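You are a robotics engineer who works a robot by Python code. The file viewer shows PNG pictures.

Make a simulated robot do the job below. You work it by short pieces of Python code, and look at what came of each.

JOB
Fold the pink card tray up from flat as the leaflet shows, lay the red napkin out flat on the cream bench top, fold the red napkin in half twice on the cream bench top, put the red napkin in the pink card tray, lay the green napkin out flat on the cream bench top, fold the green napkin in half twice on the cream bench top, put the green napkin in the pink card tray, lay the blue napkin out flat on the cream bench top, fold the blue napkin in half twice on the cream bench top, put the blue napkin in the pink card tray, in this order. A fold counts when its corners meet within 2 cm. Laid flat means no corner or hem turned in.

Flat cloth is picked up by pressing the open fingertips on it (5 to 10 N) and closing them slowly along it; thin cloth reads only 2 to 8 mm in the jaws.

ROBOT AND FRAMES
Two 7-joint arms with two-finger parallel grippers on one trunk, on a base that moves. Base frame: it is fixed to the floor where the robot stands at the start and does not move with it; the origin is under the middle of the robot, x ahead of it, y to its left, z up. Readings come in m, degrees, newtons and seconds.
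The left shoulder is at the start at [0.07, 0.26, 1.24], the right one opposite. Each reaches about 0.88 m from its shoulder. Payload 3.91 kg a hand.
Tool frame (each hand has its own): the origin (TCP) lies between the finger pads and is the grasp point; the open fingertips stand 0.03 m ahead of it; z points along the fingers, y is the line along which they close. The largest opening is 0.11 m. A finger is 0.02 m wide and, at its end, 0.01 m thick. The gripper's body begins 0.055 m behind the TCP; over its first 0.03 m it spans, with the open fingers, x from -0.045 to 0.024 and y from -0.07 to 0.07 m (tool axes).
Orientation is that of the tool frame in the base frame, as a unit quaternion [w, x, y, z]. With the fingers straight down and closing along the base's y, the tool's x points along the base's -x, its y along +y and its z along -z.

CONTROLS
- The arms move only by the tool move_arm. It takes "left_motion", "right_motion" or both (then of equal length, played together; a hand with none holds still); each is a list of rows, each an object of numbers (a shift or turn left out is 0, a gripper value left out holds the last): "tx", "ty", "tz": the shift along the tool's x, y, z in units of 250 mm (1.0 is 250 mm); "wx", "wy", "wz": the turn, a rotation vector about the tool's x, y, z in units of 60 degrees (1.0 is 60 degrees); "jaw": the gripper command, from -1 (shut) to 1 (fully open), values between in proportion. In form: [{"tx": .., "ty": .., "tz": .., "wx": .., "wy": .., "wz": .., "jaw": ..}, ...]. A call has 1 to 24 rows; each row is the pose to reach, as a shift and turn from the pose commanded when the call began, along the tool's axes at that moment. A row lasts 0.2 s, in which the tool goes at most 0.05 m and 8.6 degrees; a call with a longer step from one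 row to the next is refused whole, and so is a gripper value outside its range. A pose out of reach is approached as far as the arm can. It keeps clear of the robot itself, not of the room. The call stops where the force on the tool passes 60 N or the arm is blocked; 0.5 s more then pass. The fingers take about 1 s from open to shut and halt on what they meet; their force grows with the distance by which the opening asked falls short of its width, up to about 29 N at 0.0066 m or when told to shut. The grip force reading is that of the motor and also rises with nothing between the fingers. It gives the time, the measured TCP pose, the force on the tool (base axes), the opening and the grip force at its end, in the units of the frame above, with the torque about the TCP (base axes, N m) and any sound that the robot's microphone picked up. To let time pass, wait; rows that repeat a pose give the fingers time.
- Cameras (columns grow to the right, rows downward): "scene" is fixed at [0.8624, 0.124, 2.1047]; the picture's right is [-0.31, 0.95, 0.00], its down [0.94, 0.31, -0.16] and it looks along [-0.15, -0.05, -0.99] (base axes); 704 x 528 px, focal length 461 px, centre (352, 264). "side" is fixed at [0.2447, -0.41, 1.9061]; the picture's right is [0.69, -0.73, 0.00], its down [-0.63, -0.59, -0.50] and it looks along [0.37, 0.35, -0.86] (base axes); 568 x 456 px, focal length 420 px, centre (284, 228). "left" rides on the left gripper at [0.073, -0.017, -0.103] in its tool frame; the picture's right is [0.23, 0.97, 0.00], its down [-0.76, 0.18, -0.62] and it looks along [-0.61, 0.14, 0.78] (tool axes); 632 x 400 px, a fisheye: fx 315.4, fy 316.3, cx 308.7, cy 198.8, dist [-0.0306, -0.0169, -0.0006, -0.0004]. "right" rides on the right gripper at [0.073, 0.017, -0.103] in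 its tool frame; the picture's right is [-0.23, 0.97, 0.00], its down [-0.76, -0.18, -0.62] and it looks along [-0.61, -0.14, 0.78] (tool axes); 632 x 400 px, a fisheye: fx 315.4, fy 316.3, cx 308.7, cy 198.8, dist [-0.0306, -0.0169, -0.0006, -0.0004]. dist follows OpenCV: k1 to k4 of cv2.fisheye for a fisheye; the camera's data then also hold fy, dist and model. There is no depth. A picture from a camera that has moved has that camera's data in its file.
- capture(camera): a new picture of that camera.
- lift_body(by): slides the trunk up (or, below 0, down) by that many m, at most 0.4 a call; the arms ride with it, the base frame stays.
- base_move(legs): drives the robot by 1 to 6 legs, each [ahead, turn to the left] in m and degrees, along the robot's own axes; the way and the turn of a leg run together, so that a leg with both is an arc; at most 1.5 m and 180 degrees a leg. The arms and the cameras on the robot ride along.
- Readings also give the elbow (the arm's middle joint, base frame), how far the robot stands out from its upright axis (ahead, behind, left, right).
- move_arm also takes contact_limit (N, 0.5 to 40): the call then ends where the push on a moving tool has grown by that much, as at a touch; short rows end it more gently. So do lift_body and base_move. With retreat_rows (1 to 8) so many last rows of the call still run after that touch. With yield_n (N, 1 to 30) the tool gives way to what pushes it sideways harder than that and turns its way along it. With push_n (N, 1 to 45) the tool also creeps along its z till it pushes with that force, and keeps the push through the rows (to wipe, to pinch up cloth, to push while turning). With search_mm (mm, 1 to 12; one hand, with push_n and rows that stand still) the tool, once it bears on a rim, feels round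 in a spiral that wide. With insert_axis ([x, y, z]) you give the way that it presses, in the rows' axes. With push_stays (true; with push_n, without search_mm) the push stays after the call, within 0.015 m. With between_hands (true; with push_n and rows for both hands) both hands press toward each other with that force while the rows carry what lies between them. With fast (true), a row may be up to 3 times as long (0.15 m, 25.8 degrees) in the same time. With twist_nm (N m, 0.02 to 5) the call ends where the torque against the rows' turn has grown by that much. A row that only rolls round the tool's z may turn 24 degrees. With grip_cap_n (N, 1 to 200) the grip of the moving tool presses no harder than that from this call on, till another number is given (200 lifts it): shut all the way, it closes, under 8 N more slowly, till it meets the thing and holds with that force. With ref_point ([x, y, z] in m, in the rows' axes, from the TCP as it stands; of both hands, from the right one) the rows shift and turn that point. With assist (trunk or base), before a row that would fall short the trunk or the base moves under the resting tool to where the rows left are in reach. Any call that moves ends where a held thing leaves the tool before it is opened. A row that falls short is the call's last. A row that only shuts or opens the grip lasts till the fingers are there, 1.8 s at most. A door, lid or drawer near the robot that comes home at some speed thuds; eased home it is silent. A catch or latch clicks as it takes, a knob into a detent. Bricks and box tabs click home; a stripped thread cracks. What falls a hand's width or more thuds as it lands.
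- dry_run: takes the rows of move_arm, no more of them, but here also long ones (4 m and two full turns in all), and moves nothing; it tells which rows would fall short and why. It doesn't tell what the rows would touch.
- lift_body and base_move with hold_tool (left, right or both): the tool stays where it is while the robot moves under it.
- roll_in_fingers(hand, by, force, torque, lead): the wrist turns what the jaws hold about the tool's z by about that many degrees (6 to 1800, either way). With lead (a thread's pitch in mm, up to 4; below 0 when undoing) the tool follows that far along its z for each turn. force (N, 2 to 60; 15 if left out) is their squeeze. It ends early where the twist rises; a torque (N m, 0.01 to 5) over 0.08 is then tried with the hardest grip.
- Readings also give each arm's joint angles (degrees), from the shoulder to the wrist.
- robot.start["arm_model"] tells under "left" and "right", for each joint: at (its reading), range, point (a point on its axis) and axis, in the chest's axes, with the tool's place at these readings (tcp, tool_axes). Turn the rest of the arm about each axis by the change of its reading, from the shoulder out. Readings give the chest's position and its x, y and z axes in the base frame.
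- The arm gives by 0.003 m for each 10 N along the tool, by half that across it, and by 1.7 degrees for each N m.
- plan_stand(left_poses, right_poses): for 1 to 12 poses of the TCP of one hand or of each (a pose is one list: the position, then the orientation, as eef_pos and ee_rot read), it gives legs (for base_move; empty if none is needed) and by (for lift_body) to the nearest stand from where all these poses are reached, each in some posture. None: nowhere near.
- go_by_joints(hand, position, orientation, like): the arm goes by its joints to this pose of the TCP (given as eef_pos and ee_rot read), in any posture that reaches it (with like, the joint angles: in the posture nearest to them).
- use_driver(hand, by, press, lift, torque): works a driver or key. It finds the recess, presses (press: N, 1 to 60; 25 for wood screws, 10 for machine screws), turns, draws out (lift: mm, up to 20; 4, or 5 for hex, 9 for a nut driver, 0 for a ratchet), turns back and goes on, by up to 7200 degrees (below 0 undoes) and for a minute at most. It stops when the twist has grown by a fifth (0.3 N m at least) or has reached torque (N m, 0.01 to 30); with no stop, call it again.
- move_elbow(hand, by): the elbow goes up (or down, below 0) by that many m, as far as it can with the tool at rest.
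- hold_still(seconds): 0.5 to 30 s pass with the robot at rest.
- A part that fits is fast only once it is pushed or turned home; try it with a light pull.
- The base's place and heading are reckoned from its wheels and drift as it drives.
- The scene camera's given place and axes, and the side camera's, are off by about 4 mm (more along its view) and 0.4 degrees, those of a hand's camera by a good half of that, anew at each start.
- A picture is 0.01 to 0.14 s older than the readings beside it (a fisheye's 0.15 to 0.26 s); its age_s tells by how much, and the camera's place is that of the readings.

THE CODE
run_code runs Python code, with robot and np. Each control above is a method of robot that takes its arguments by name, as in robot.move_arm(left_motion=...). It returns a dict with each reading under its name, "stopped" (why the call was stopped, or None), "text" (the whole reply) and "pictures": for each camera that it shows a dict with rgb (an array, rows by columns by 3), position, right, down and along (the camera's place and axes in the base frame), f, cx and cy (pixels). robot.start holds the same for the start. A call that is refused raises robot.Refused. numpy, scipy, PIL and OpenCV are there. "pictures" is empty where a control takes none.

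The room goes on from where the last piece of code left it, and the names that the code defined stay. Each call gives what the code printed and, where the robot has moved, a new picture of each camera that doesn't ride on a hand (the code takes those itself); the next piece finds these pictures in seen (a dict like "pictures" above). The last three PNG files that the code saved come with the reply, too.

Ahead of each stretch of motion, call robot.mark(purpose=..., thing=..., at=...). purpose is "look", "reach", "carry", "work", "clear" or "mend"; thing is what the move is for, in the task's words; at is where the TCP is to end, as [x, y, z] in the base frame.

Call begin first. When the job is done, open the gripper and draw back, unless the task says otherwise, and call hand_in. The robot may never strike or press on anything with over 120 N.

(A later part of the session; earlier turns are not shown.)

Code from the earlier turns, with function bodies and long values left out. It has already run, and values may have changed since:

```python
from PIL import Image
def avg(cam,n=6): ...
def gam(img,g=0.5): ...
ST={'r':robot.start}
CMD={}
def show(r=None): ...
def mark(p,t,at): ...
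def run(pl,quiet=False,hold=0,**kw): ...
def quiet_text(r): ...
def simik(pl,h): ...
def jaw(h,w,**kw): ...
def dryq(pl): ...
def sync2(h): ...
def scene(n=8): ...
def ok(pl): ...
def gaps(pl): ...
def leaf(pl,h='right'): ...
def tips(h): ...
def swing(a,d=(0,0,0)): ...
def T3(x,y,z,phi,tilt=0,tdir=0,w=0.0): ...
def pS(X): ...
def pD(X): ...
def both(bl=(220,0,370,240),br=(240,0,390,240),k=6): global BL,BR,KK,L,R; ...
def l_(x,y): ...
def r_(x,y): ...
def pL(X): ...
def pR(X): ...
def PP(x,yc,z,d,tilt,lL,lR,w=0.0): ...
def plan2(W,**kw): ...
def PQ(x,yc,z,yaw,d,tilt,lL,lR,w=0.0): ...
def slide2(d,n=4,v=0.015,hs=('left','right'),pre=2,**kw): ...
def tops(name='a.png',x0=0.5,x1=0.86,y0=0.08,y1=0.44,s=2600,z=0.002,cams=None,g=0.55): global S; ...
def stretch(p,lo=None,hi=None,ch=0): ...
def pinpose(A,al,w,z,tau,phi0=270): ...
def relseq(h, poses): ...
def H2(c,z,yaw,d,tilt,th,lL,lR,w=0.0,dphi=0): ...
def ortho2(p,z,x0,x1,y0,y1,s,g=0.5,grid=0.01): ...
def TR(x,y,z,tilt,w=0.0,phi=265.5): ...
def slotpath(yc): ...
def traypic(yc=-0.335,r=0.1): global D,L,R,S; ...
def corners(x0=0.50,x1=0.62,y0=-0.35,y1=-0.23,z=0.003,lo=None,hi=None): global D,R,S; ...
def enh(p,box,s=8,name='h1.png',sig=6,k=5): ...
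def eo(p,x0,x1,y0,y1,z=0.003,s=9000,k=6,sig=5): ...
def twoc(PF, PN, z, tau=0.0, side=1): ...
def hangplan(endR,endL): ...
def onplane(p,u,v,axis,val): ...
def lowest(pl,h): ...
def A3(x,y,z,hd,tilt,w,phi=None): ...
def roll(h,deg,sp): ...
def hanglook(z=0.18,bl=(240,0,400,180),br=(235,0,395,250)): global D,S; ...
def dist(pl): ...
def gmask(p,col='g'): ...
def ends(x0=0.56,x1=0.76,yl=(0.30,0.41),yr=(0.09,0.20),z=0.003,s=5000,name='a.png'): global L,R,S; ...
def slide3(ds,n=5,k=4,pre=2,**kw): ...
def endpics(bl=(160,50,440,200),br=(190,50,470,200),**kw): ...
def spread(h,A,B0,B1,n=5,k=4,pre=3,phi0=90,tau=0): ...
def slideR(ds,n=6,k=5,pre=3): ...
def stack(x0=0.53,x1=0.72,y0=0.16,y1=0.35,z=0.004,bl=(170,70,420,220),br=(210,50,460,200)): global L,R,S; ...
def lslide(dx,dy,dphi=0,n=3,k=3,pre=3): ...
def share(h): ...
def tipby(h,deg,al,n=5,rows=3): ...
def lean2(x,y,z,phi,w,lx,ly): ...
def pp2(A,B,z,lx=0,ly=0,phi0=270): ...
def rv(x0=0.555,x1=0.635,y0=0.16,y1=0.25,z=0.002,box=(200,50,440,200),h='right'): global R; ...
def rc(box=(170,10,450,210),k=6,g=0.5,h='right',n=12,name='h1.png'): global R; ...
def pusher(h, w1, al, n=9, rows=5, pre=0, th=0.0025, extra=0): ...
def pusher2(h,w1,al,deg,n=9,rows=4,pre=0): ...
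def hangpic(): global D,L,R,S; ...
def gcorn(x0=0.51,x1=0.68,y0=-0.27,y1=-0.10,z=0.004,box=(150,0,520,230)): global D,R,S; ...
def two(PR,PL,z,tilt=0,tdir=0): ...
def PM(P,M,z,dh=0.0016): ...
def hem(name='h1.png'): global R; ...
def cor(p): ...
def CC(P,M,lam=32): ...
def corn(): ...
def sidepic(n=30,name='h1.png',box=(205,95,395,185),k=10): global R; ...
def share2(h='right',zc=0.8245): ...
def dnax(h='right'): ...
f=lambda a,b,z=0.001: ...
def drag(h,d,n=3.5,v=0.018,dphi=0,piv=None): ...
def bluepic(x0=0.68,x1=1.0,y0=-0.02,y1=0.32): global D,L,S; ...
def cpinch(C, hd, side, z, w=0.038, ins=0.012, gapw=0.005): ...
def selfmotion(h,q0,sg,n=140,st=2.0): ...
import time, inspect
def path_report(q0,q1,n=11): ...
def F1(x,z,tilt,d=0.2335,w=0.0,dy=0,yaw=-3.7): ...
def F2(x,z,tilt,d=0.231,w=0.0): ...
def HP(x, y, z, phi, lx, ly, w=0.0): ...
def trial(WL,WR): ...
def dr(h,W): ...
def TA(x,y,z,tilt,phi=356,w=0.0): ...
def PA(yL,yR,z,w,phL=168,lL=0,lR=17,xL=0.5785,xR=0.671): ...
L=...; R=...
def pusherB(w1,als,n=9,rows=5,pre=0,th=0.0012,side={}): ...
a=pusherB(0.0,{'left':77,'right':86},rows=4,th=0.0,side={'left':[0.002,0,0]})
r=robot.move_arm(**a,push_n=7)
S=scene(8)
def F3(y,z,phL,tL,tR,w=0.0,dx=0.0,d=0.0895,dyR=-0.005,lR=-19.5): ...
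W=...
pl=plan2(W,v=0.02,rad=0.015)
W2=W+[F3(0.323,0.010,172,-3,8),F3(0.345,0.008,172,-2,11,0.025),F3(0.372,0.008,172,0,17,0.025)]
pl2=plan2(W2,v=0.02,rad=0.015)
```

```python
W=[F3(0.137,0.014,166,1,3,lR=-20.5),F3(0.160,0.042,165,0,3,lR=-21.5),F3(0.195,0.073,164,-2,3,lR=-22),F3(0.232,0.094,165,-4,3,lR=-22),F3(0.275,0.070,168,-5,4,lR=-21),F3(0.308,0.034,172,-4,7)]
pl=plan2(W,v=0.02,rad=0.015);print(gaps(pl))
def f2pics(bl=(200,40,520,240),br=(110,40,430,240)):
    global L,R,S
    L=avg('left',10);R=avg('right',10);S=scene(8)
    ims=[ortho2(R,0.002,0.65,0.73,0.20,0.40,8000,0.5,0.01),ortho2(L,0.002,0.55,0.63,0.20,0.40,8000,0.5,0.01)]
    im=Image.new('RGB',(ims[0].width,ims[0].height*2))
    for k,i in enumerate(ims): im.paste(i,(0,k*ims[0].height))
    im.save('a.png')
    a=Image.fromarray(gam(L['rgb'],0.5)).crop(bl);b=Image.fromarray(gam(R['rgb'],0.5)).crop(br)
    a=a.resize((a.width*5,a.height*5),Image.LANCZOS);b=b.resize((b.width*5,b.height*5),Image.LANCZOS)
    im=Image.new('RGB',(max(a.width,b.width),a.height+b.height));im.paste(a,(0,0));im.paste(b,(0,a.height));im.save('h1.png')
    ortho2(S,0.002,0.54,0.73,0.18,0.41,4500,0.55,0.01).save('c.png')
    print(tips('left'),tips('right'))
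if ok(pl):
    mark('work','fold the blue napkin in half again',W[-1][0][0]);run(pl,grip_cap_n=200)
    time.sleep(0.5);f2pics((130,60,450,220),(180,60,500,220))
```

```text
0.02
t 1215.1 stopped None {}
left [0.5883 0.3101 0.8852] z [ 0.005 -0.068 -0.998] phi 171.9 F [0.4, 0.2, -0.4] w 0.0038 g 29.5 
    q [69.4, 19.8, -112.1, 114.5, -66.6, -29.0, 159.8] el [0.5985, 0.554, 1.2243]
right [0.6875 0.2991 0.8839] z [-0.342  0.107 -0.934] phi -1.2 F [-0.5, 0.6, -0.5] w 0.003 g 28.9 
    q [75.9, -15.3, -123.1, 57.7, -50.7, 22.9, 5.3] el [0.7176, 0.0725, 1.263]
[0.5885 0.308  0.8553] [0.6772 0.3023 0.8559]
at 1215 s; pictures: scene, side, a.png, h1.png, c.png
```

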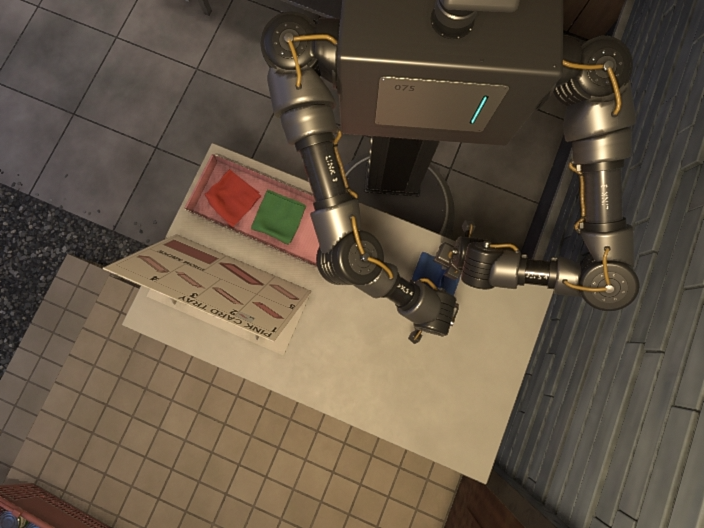

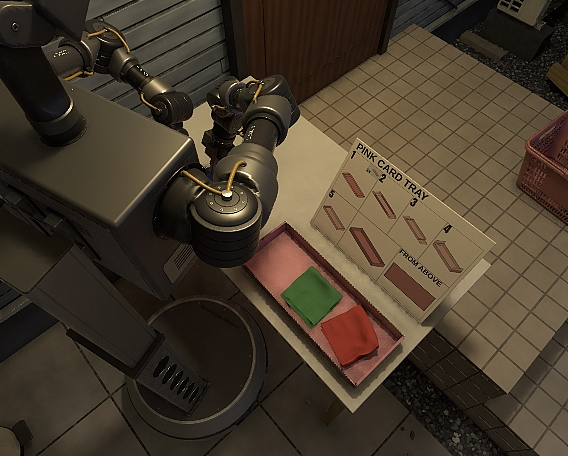

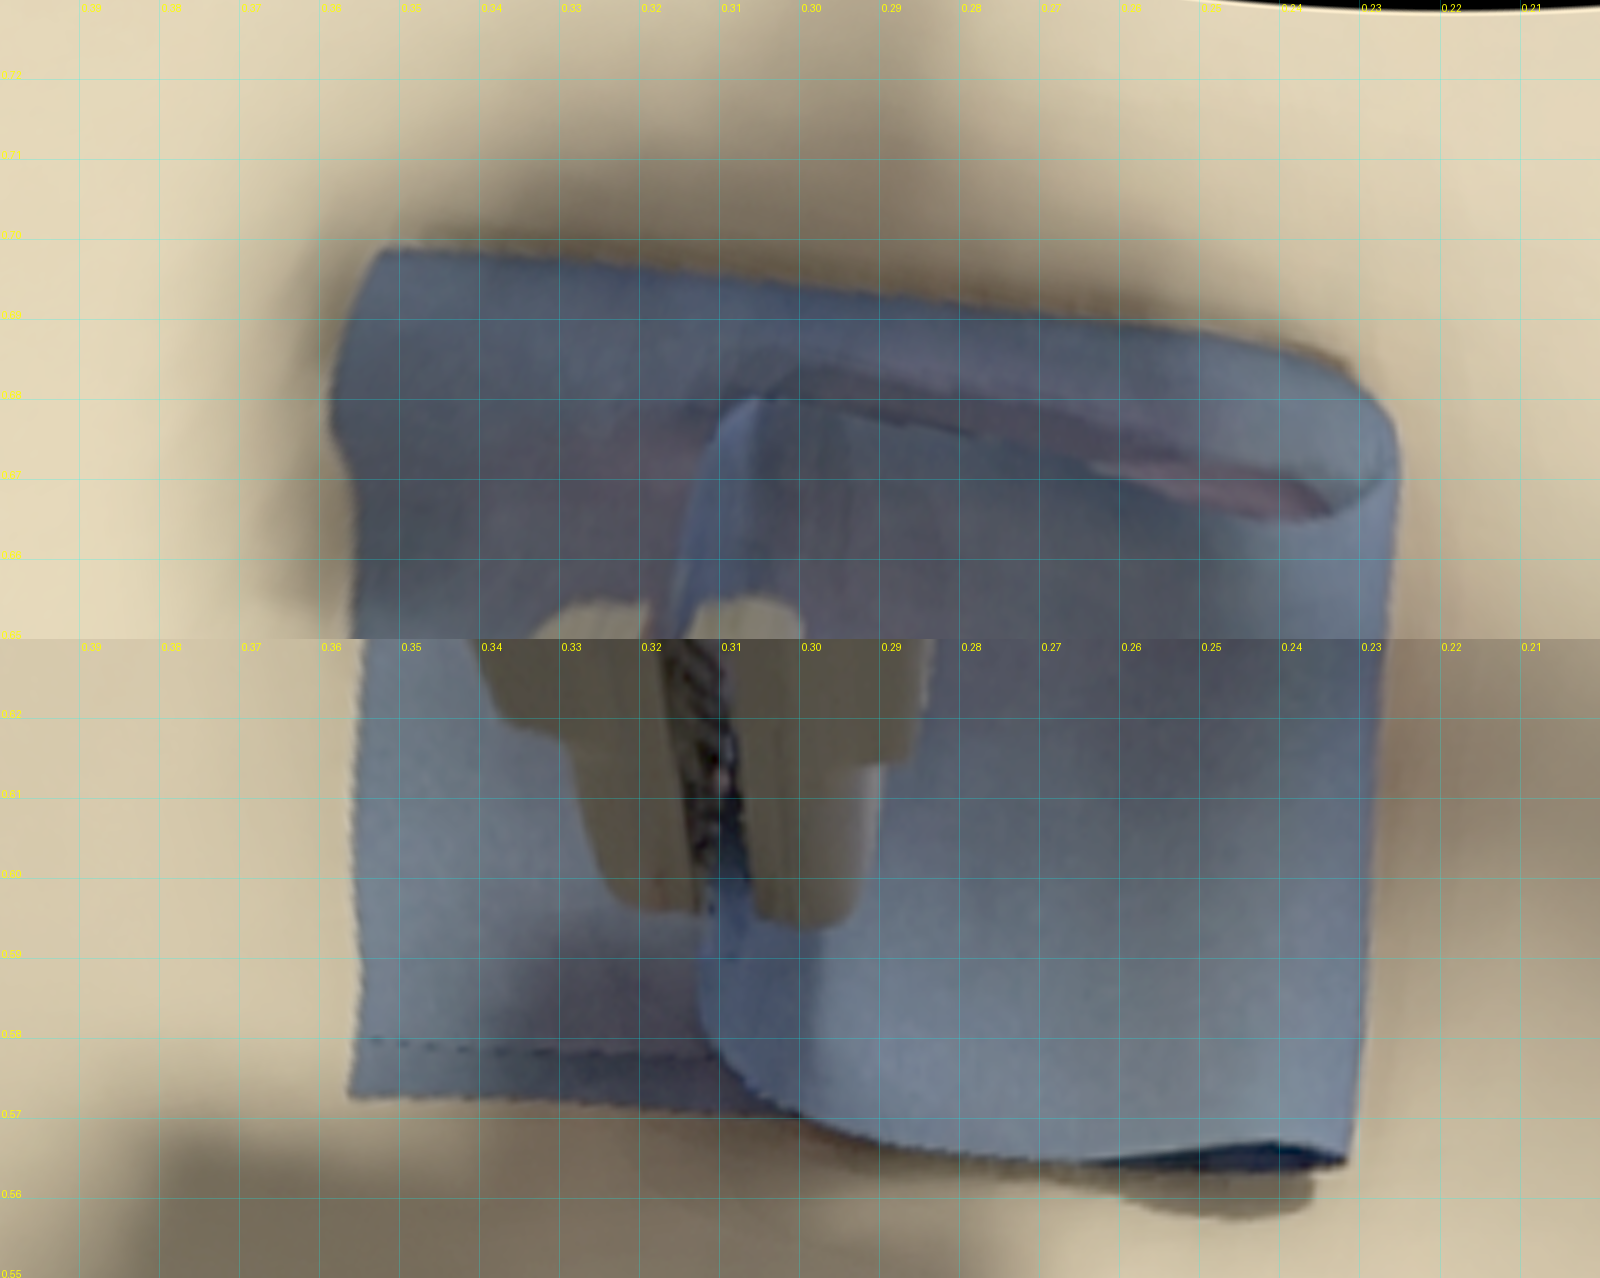

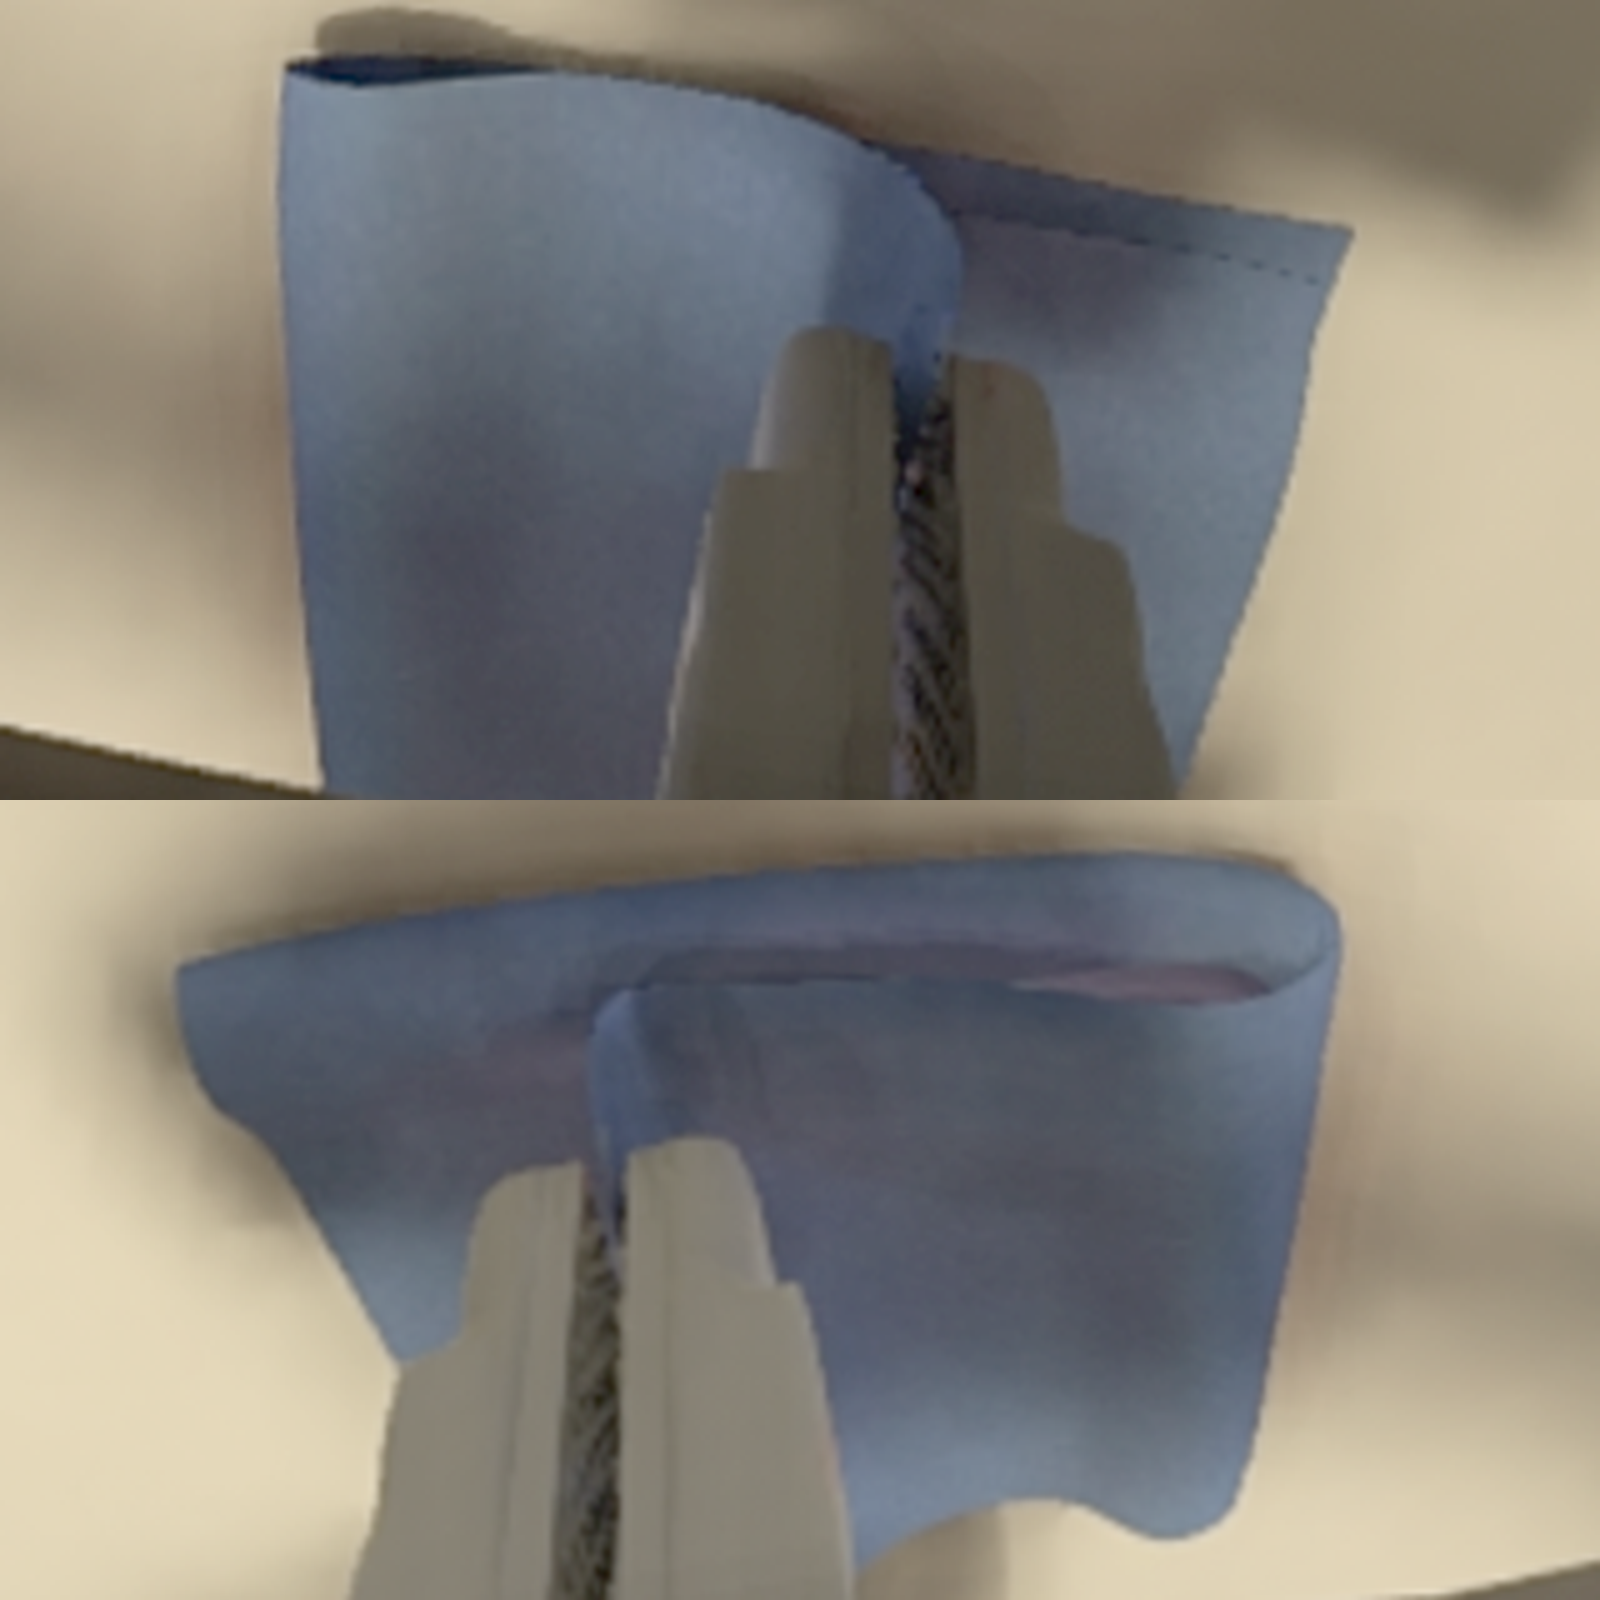

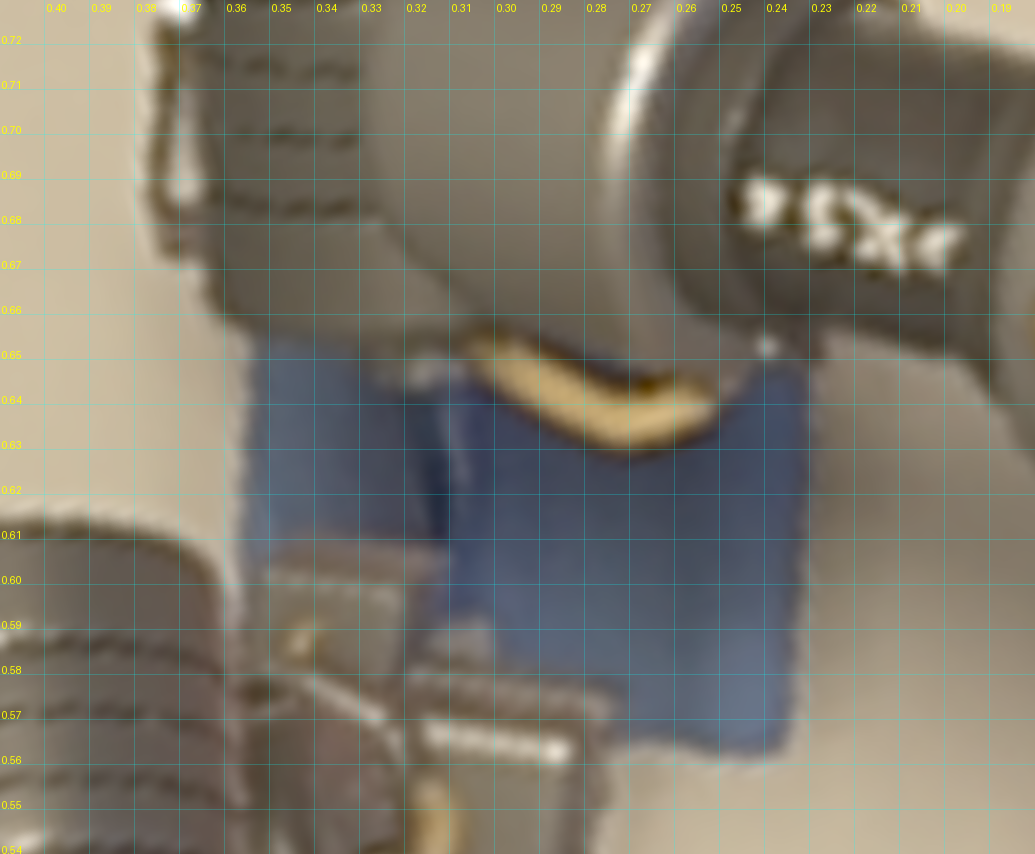

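```python
W=[F3(0.321,0.020,174,-4,7,dx=-0.0005),F3(0.327,0.010,175,-3,8,dx=-0.001)]
pl=plan2(W,v=0.009,rad=0.005);print(gaps(pl))
if ok(pl):
    mark('work','fold the blue napkin in half again',W[-1][0][0]);run(pl,quiet=True)
    print(tips('left'),tips('right'))
    W=[F3(0.336,0.010,175,-3,9.5,0.022,dx=-0.001),F3(0.343,0.010,175,-3,11,0.032,dx=-0.001)]
    pl=plan2(W,v=0.006,vj=0.01,ease=False)
    if ok(pl):
        mark('clear','blue napkin',W[-1][0][0]);run(pl)
    time.sleep(0.5);f2pics((100,70,420,230),(200,70,520,230))
```

```text
0.028
[0.5903 0.3271 0.8314] [0.6805 0.3218 0.8318]
t 1217.5 stopped None {}
left [0.5906 0.3435 0.8622] z [ 0.004 -0.052 -0.999] phi 175.1 F [-0.4, 0.1, -0.2] w 0.0316 g 0.1 
    q [67.4, 24.3, -113.6, 110.9, -62.2, -29.9, 154.1] el [0.5768, 0.5794, 1.2182]
right [0.69   0.3331 0.8593] z [-0.339  0.171 -0.925] phi 0.4 F [-0.3, -0.1, 0.5] w 0.0321 g 0.1 
    q [71.0, -20.6, -126.6, 44.8, -46.6, 27.1, 1.3] el [0.6897, 0.096, 1.2375]
[0.5907 0.3419 0.8322] [0.6798 0.3382 0.8316]
at 1218 s; pictures: scene, side, a.png, h1.png, c.png
```

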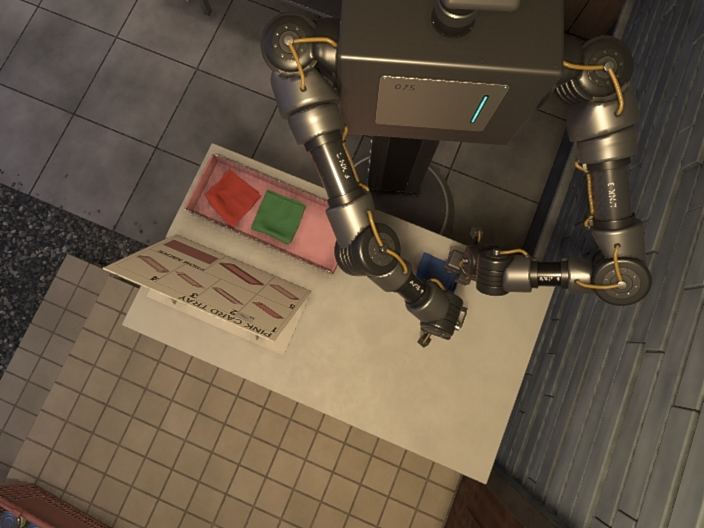

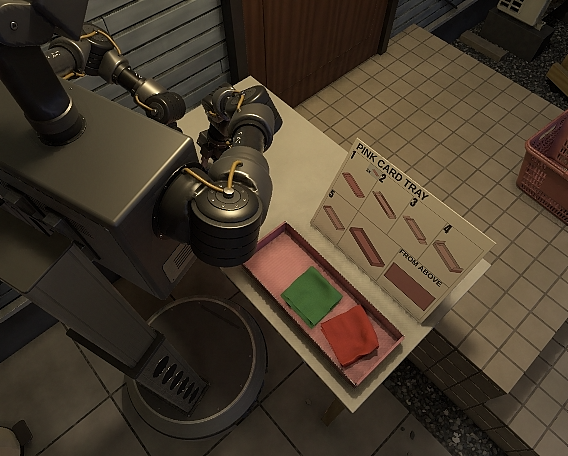

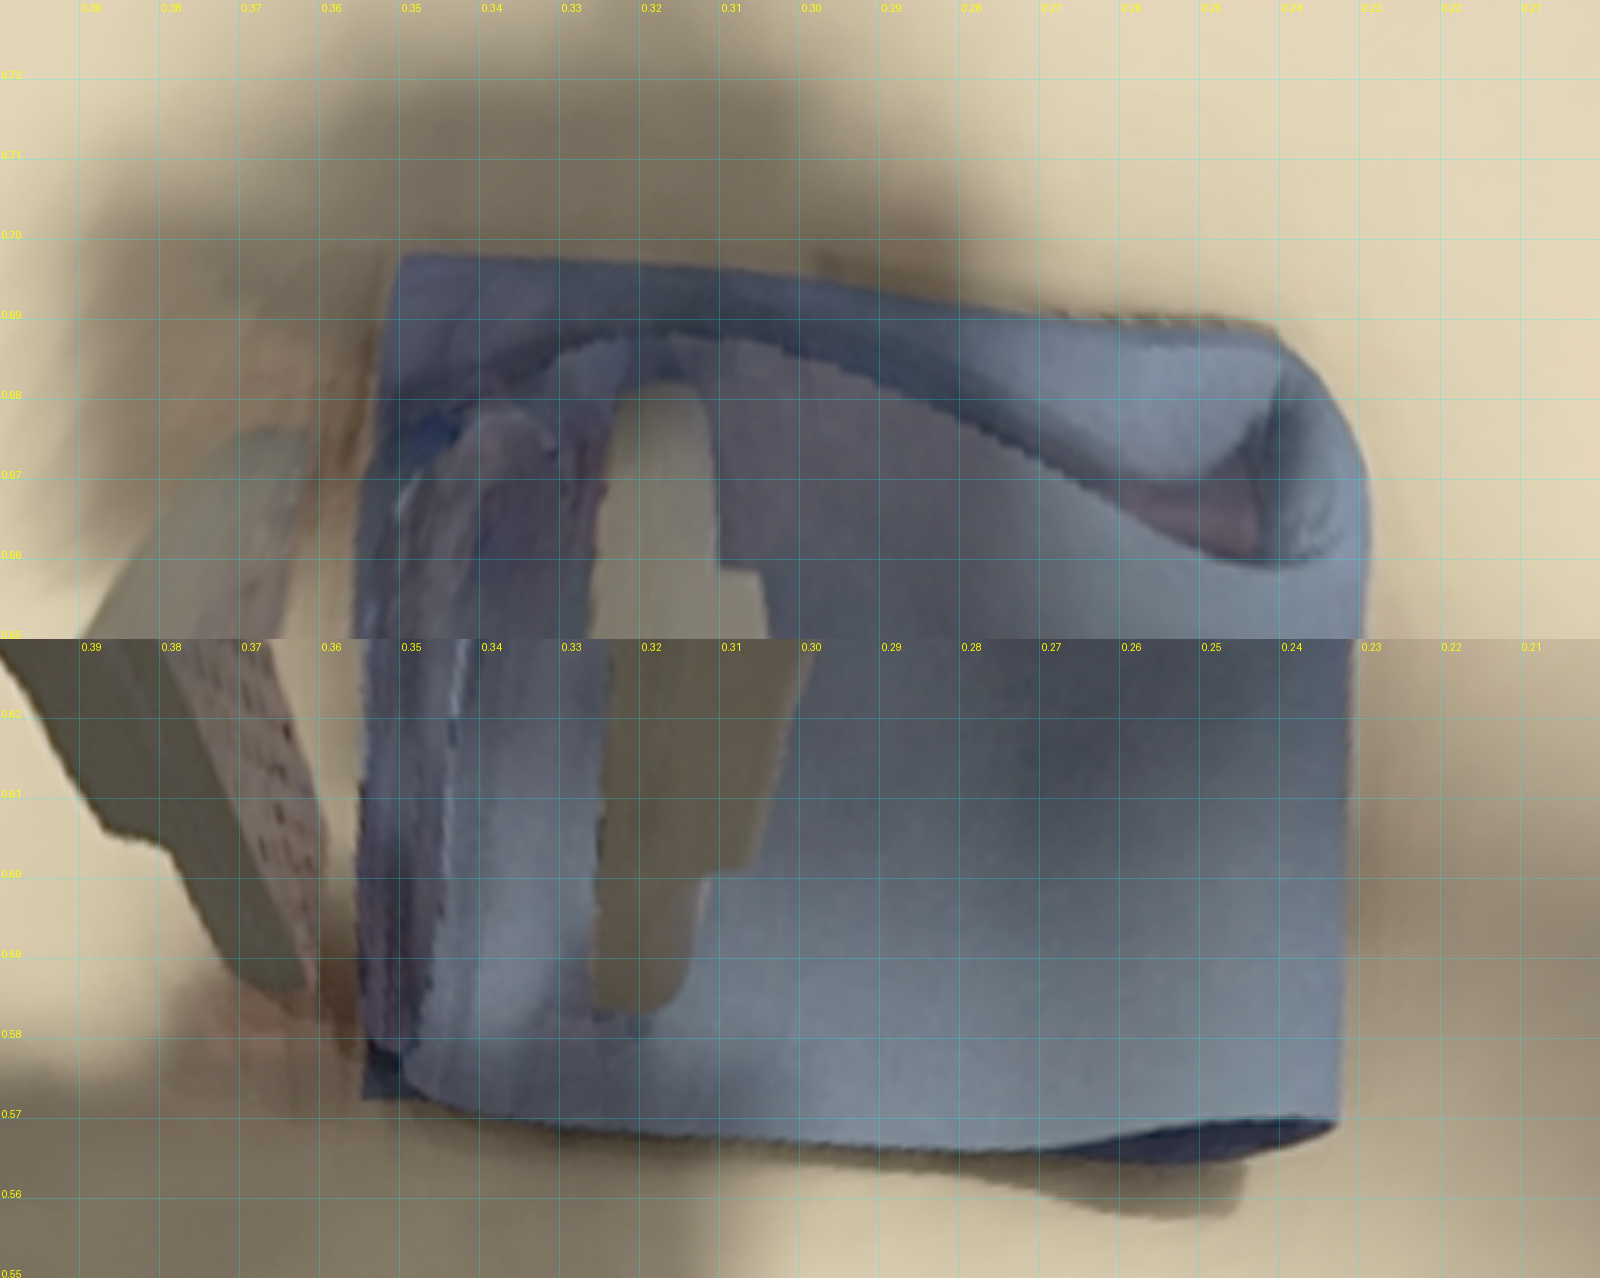

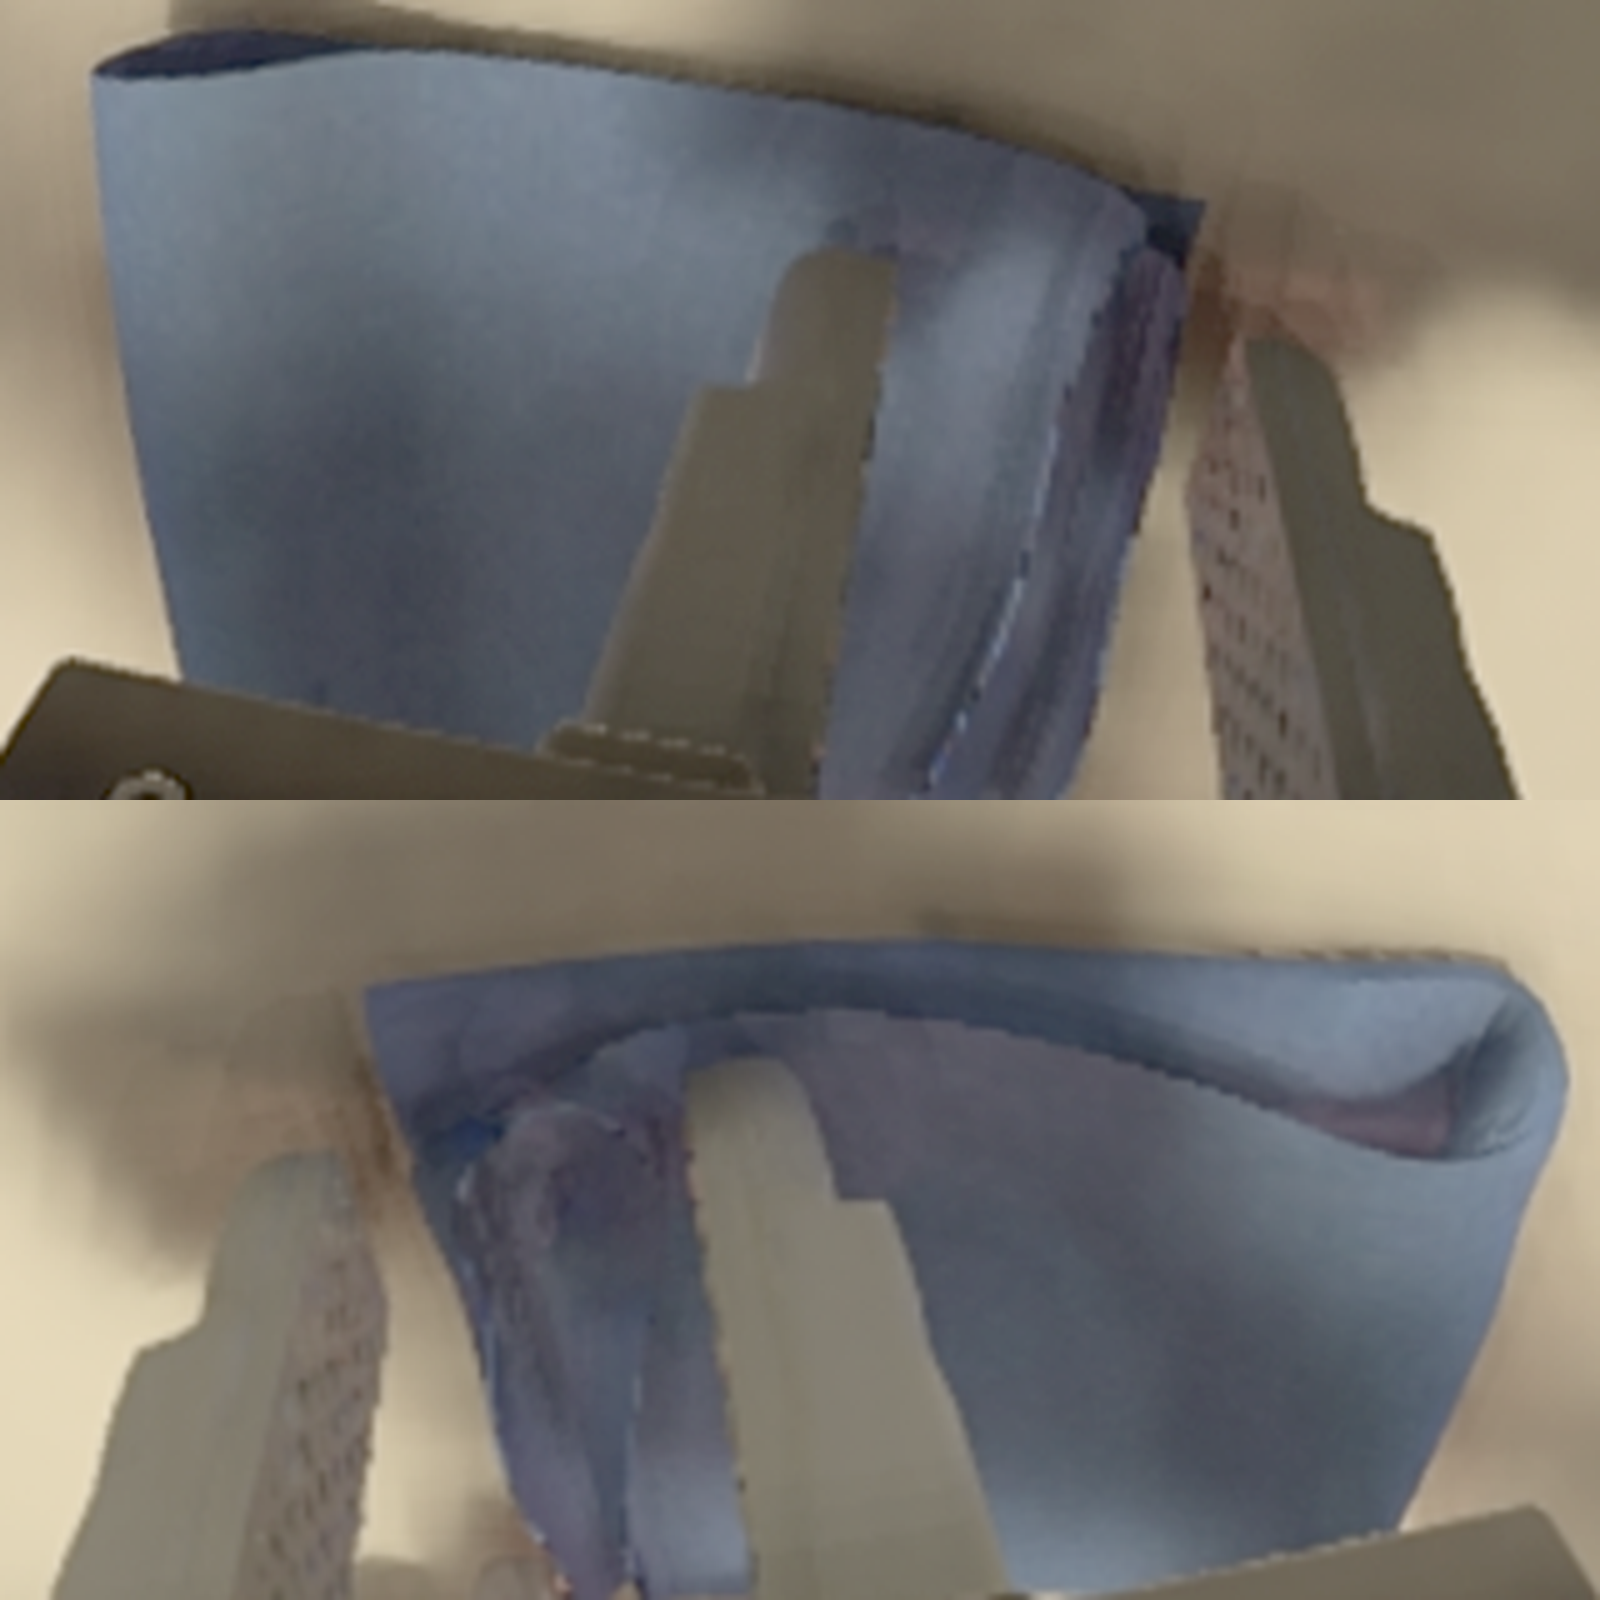

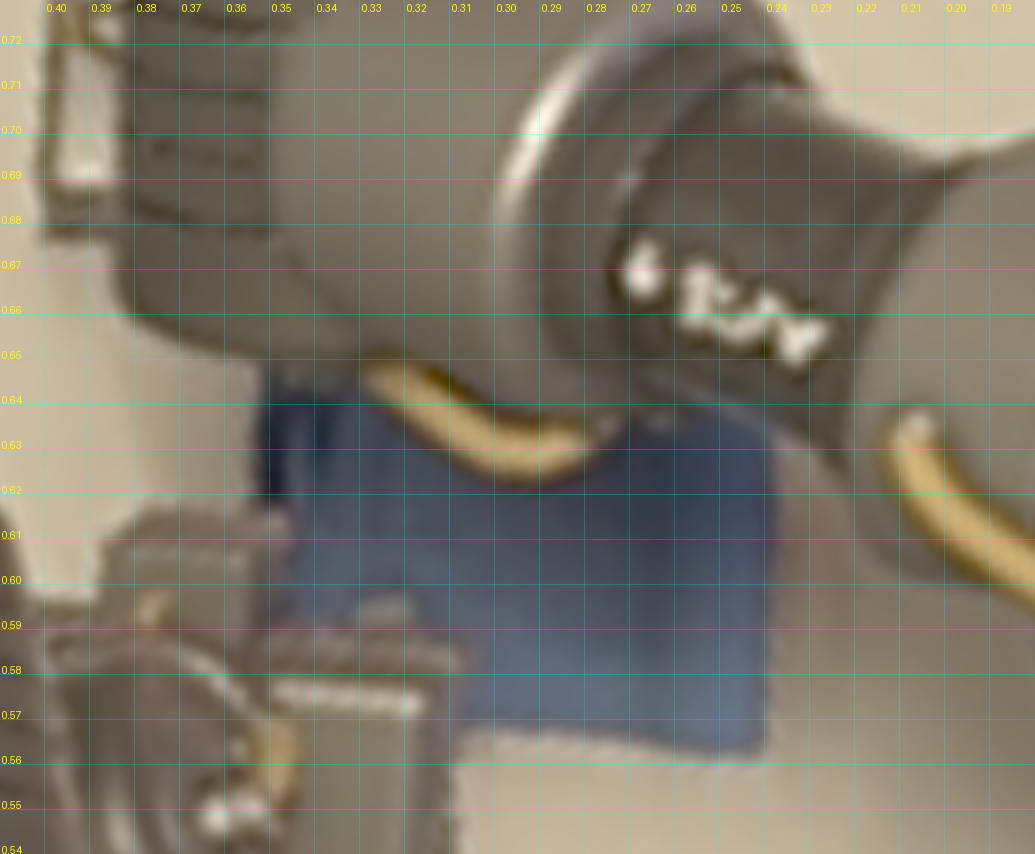

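```python
def F4(y,zl,zr,tL,tR,w):
    return F3(y,zl,175,tL,tR,w,dx=-0.002)[0],F3(y,zr,175,tL,tR,w,dx=-0.001)[1]
W=[F4(0.349,0.005,0.0105,-1,13,0.026),F4(0.360,0.0045,0.0105,0,15.5,0.018),F4(0.376,0.0045,0.011,0,19,0.008)]
pl=plan2(W,v=0.006,vj=0.01,ease=False);print(len(pl['left']),gaps(pl))
if ok(pl):
    mark('work','fold the blue napkin in half again',W[-1][0][0]);run(pl)
    time.sleep(1.0);f2pics((60,70,380,230),(240,70,560,230))
```

```text
6 0.031
t 1219.3 stopped None {}
left [0.5912 0.3758 0.8562] z [ 0.002  0.002 -1.   ] phi 175.2 F [0.5, 0.0, -0.3] w 0.0078 g 0.0 
    q [67.7, 26.6, -114.5, 109.8, -63.2, -30.3, 152.0] el [0.568, 0.5895, 1.2192]
right [0.6926 0.3612 0.8581] z [-0.342  0.302 -0.89 ] phi 3.1 F [0.1, 0.1, -0.5] w 0.0076 g 0.2 
    q [69.0, -19.7, -124.2, 43.2, -40.3, 26.1, -1.4] el [0.6883, 0.0918, 1.2214]
[0.5913 0.3759 0.8262] [0.6824 0.3703 0.8314]
at 1219 s; pictures: scene, side, a.png, h1.png, c.png
```

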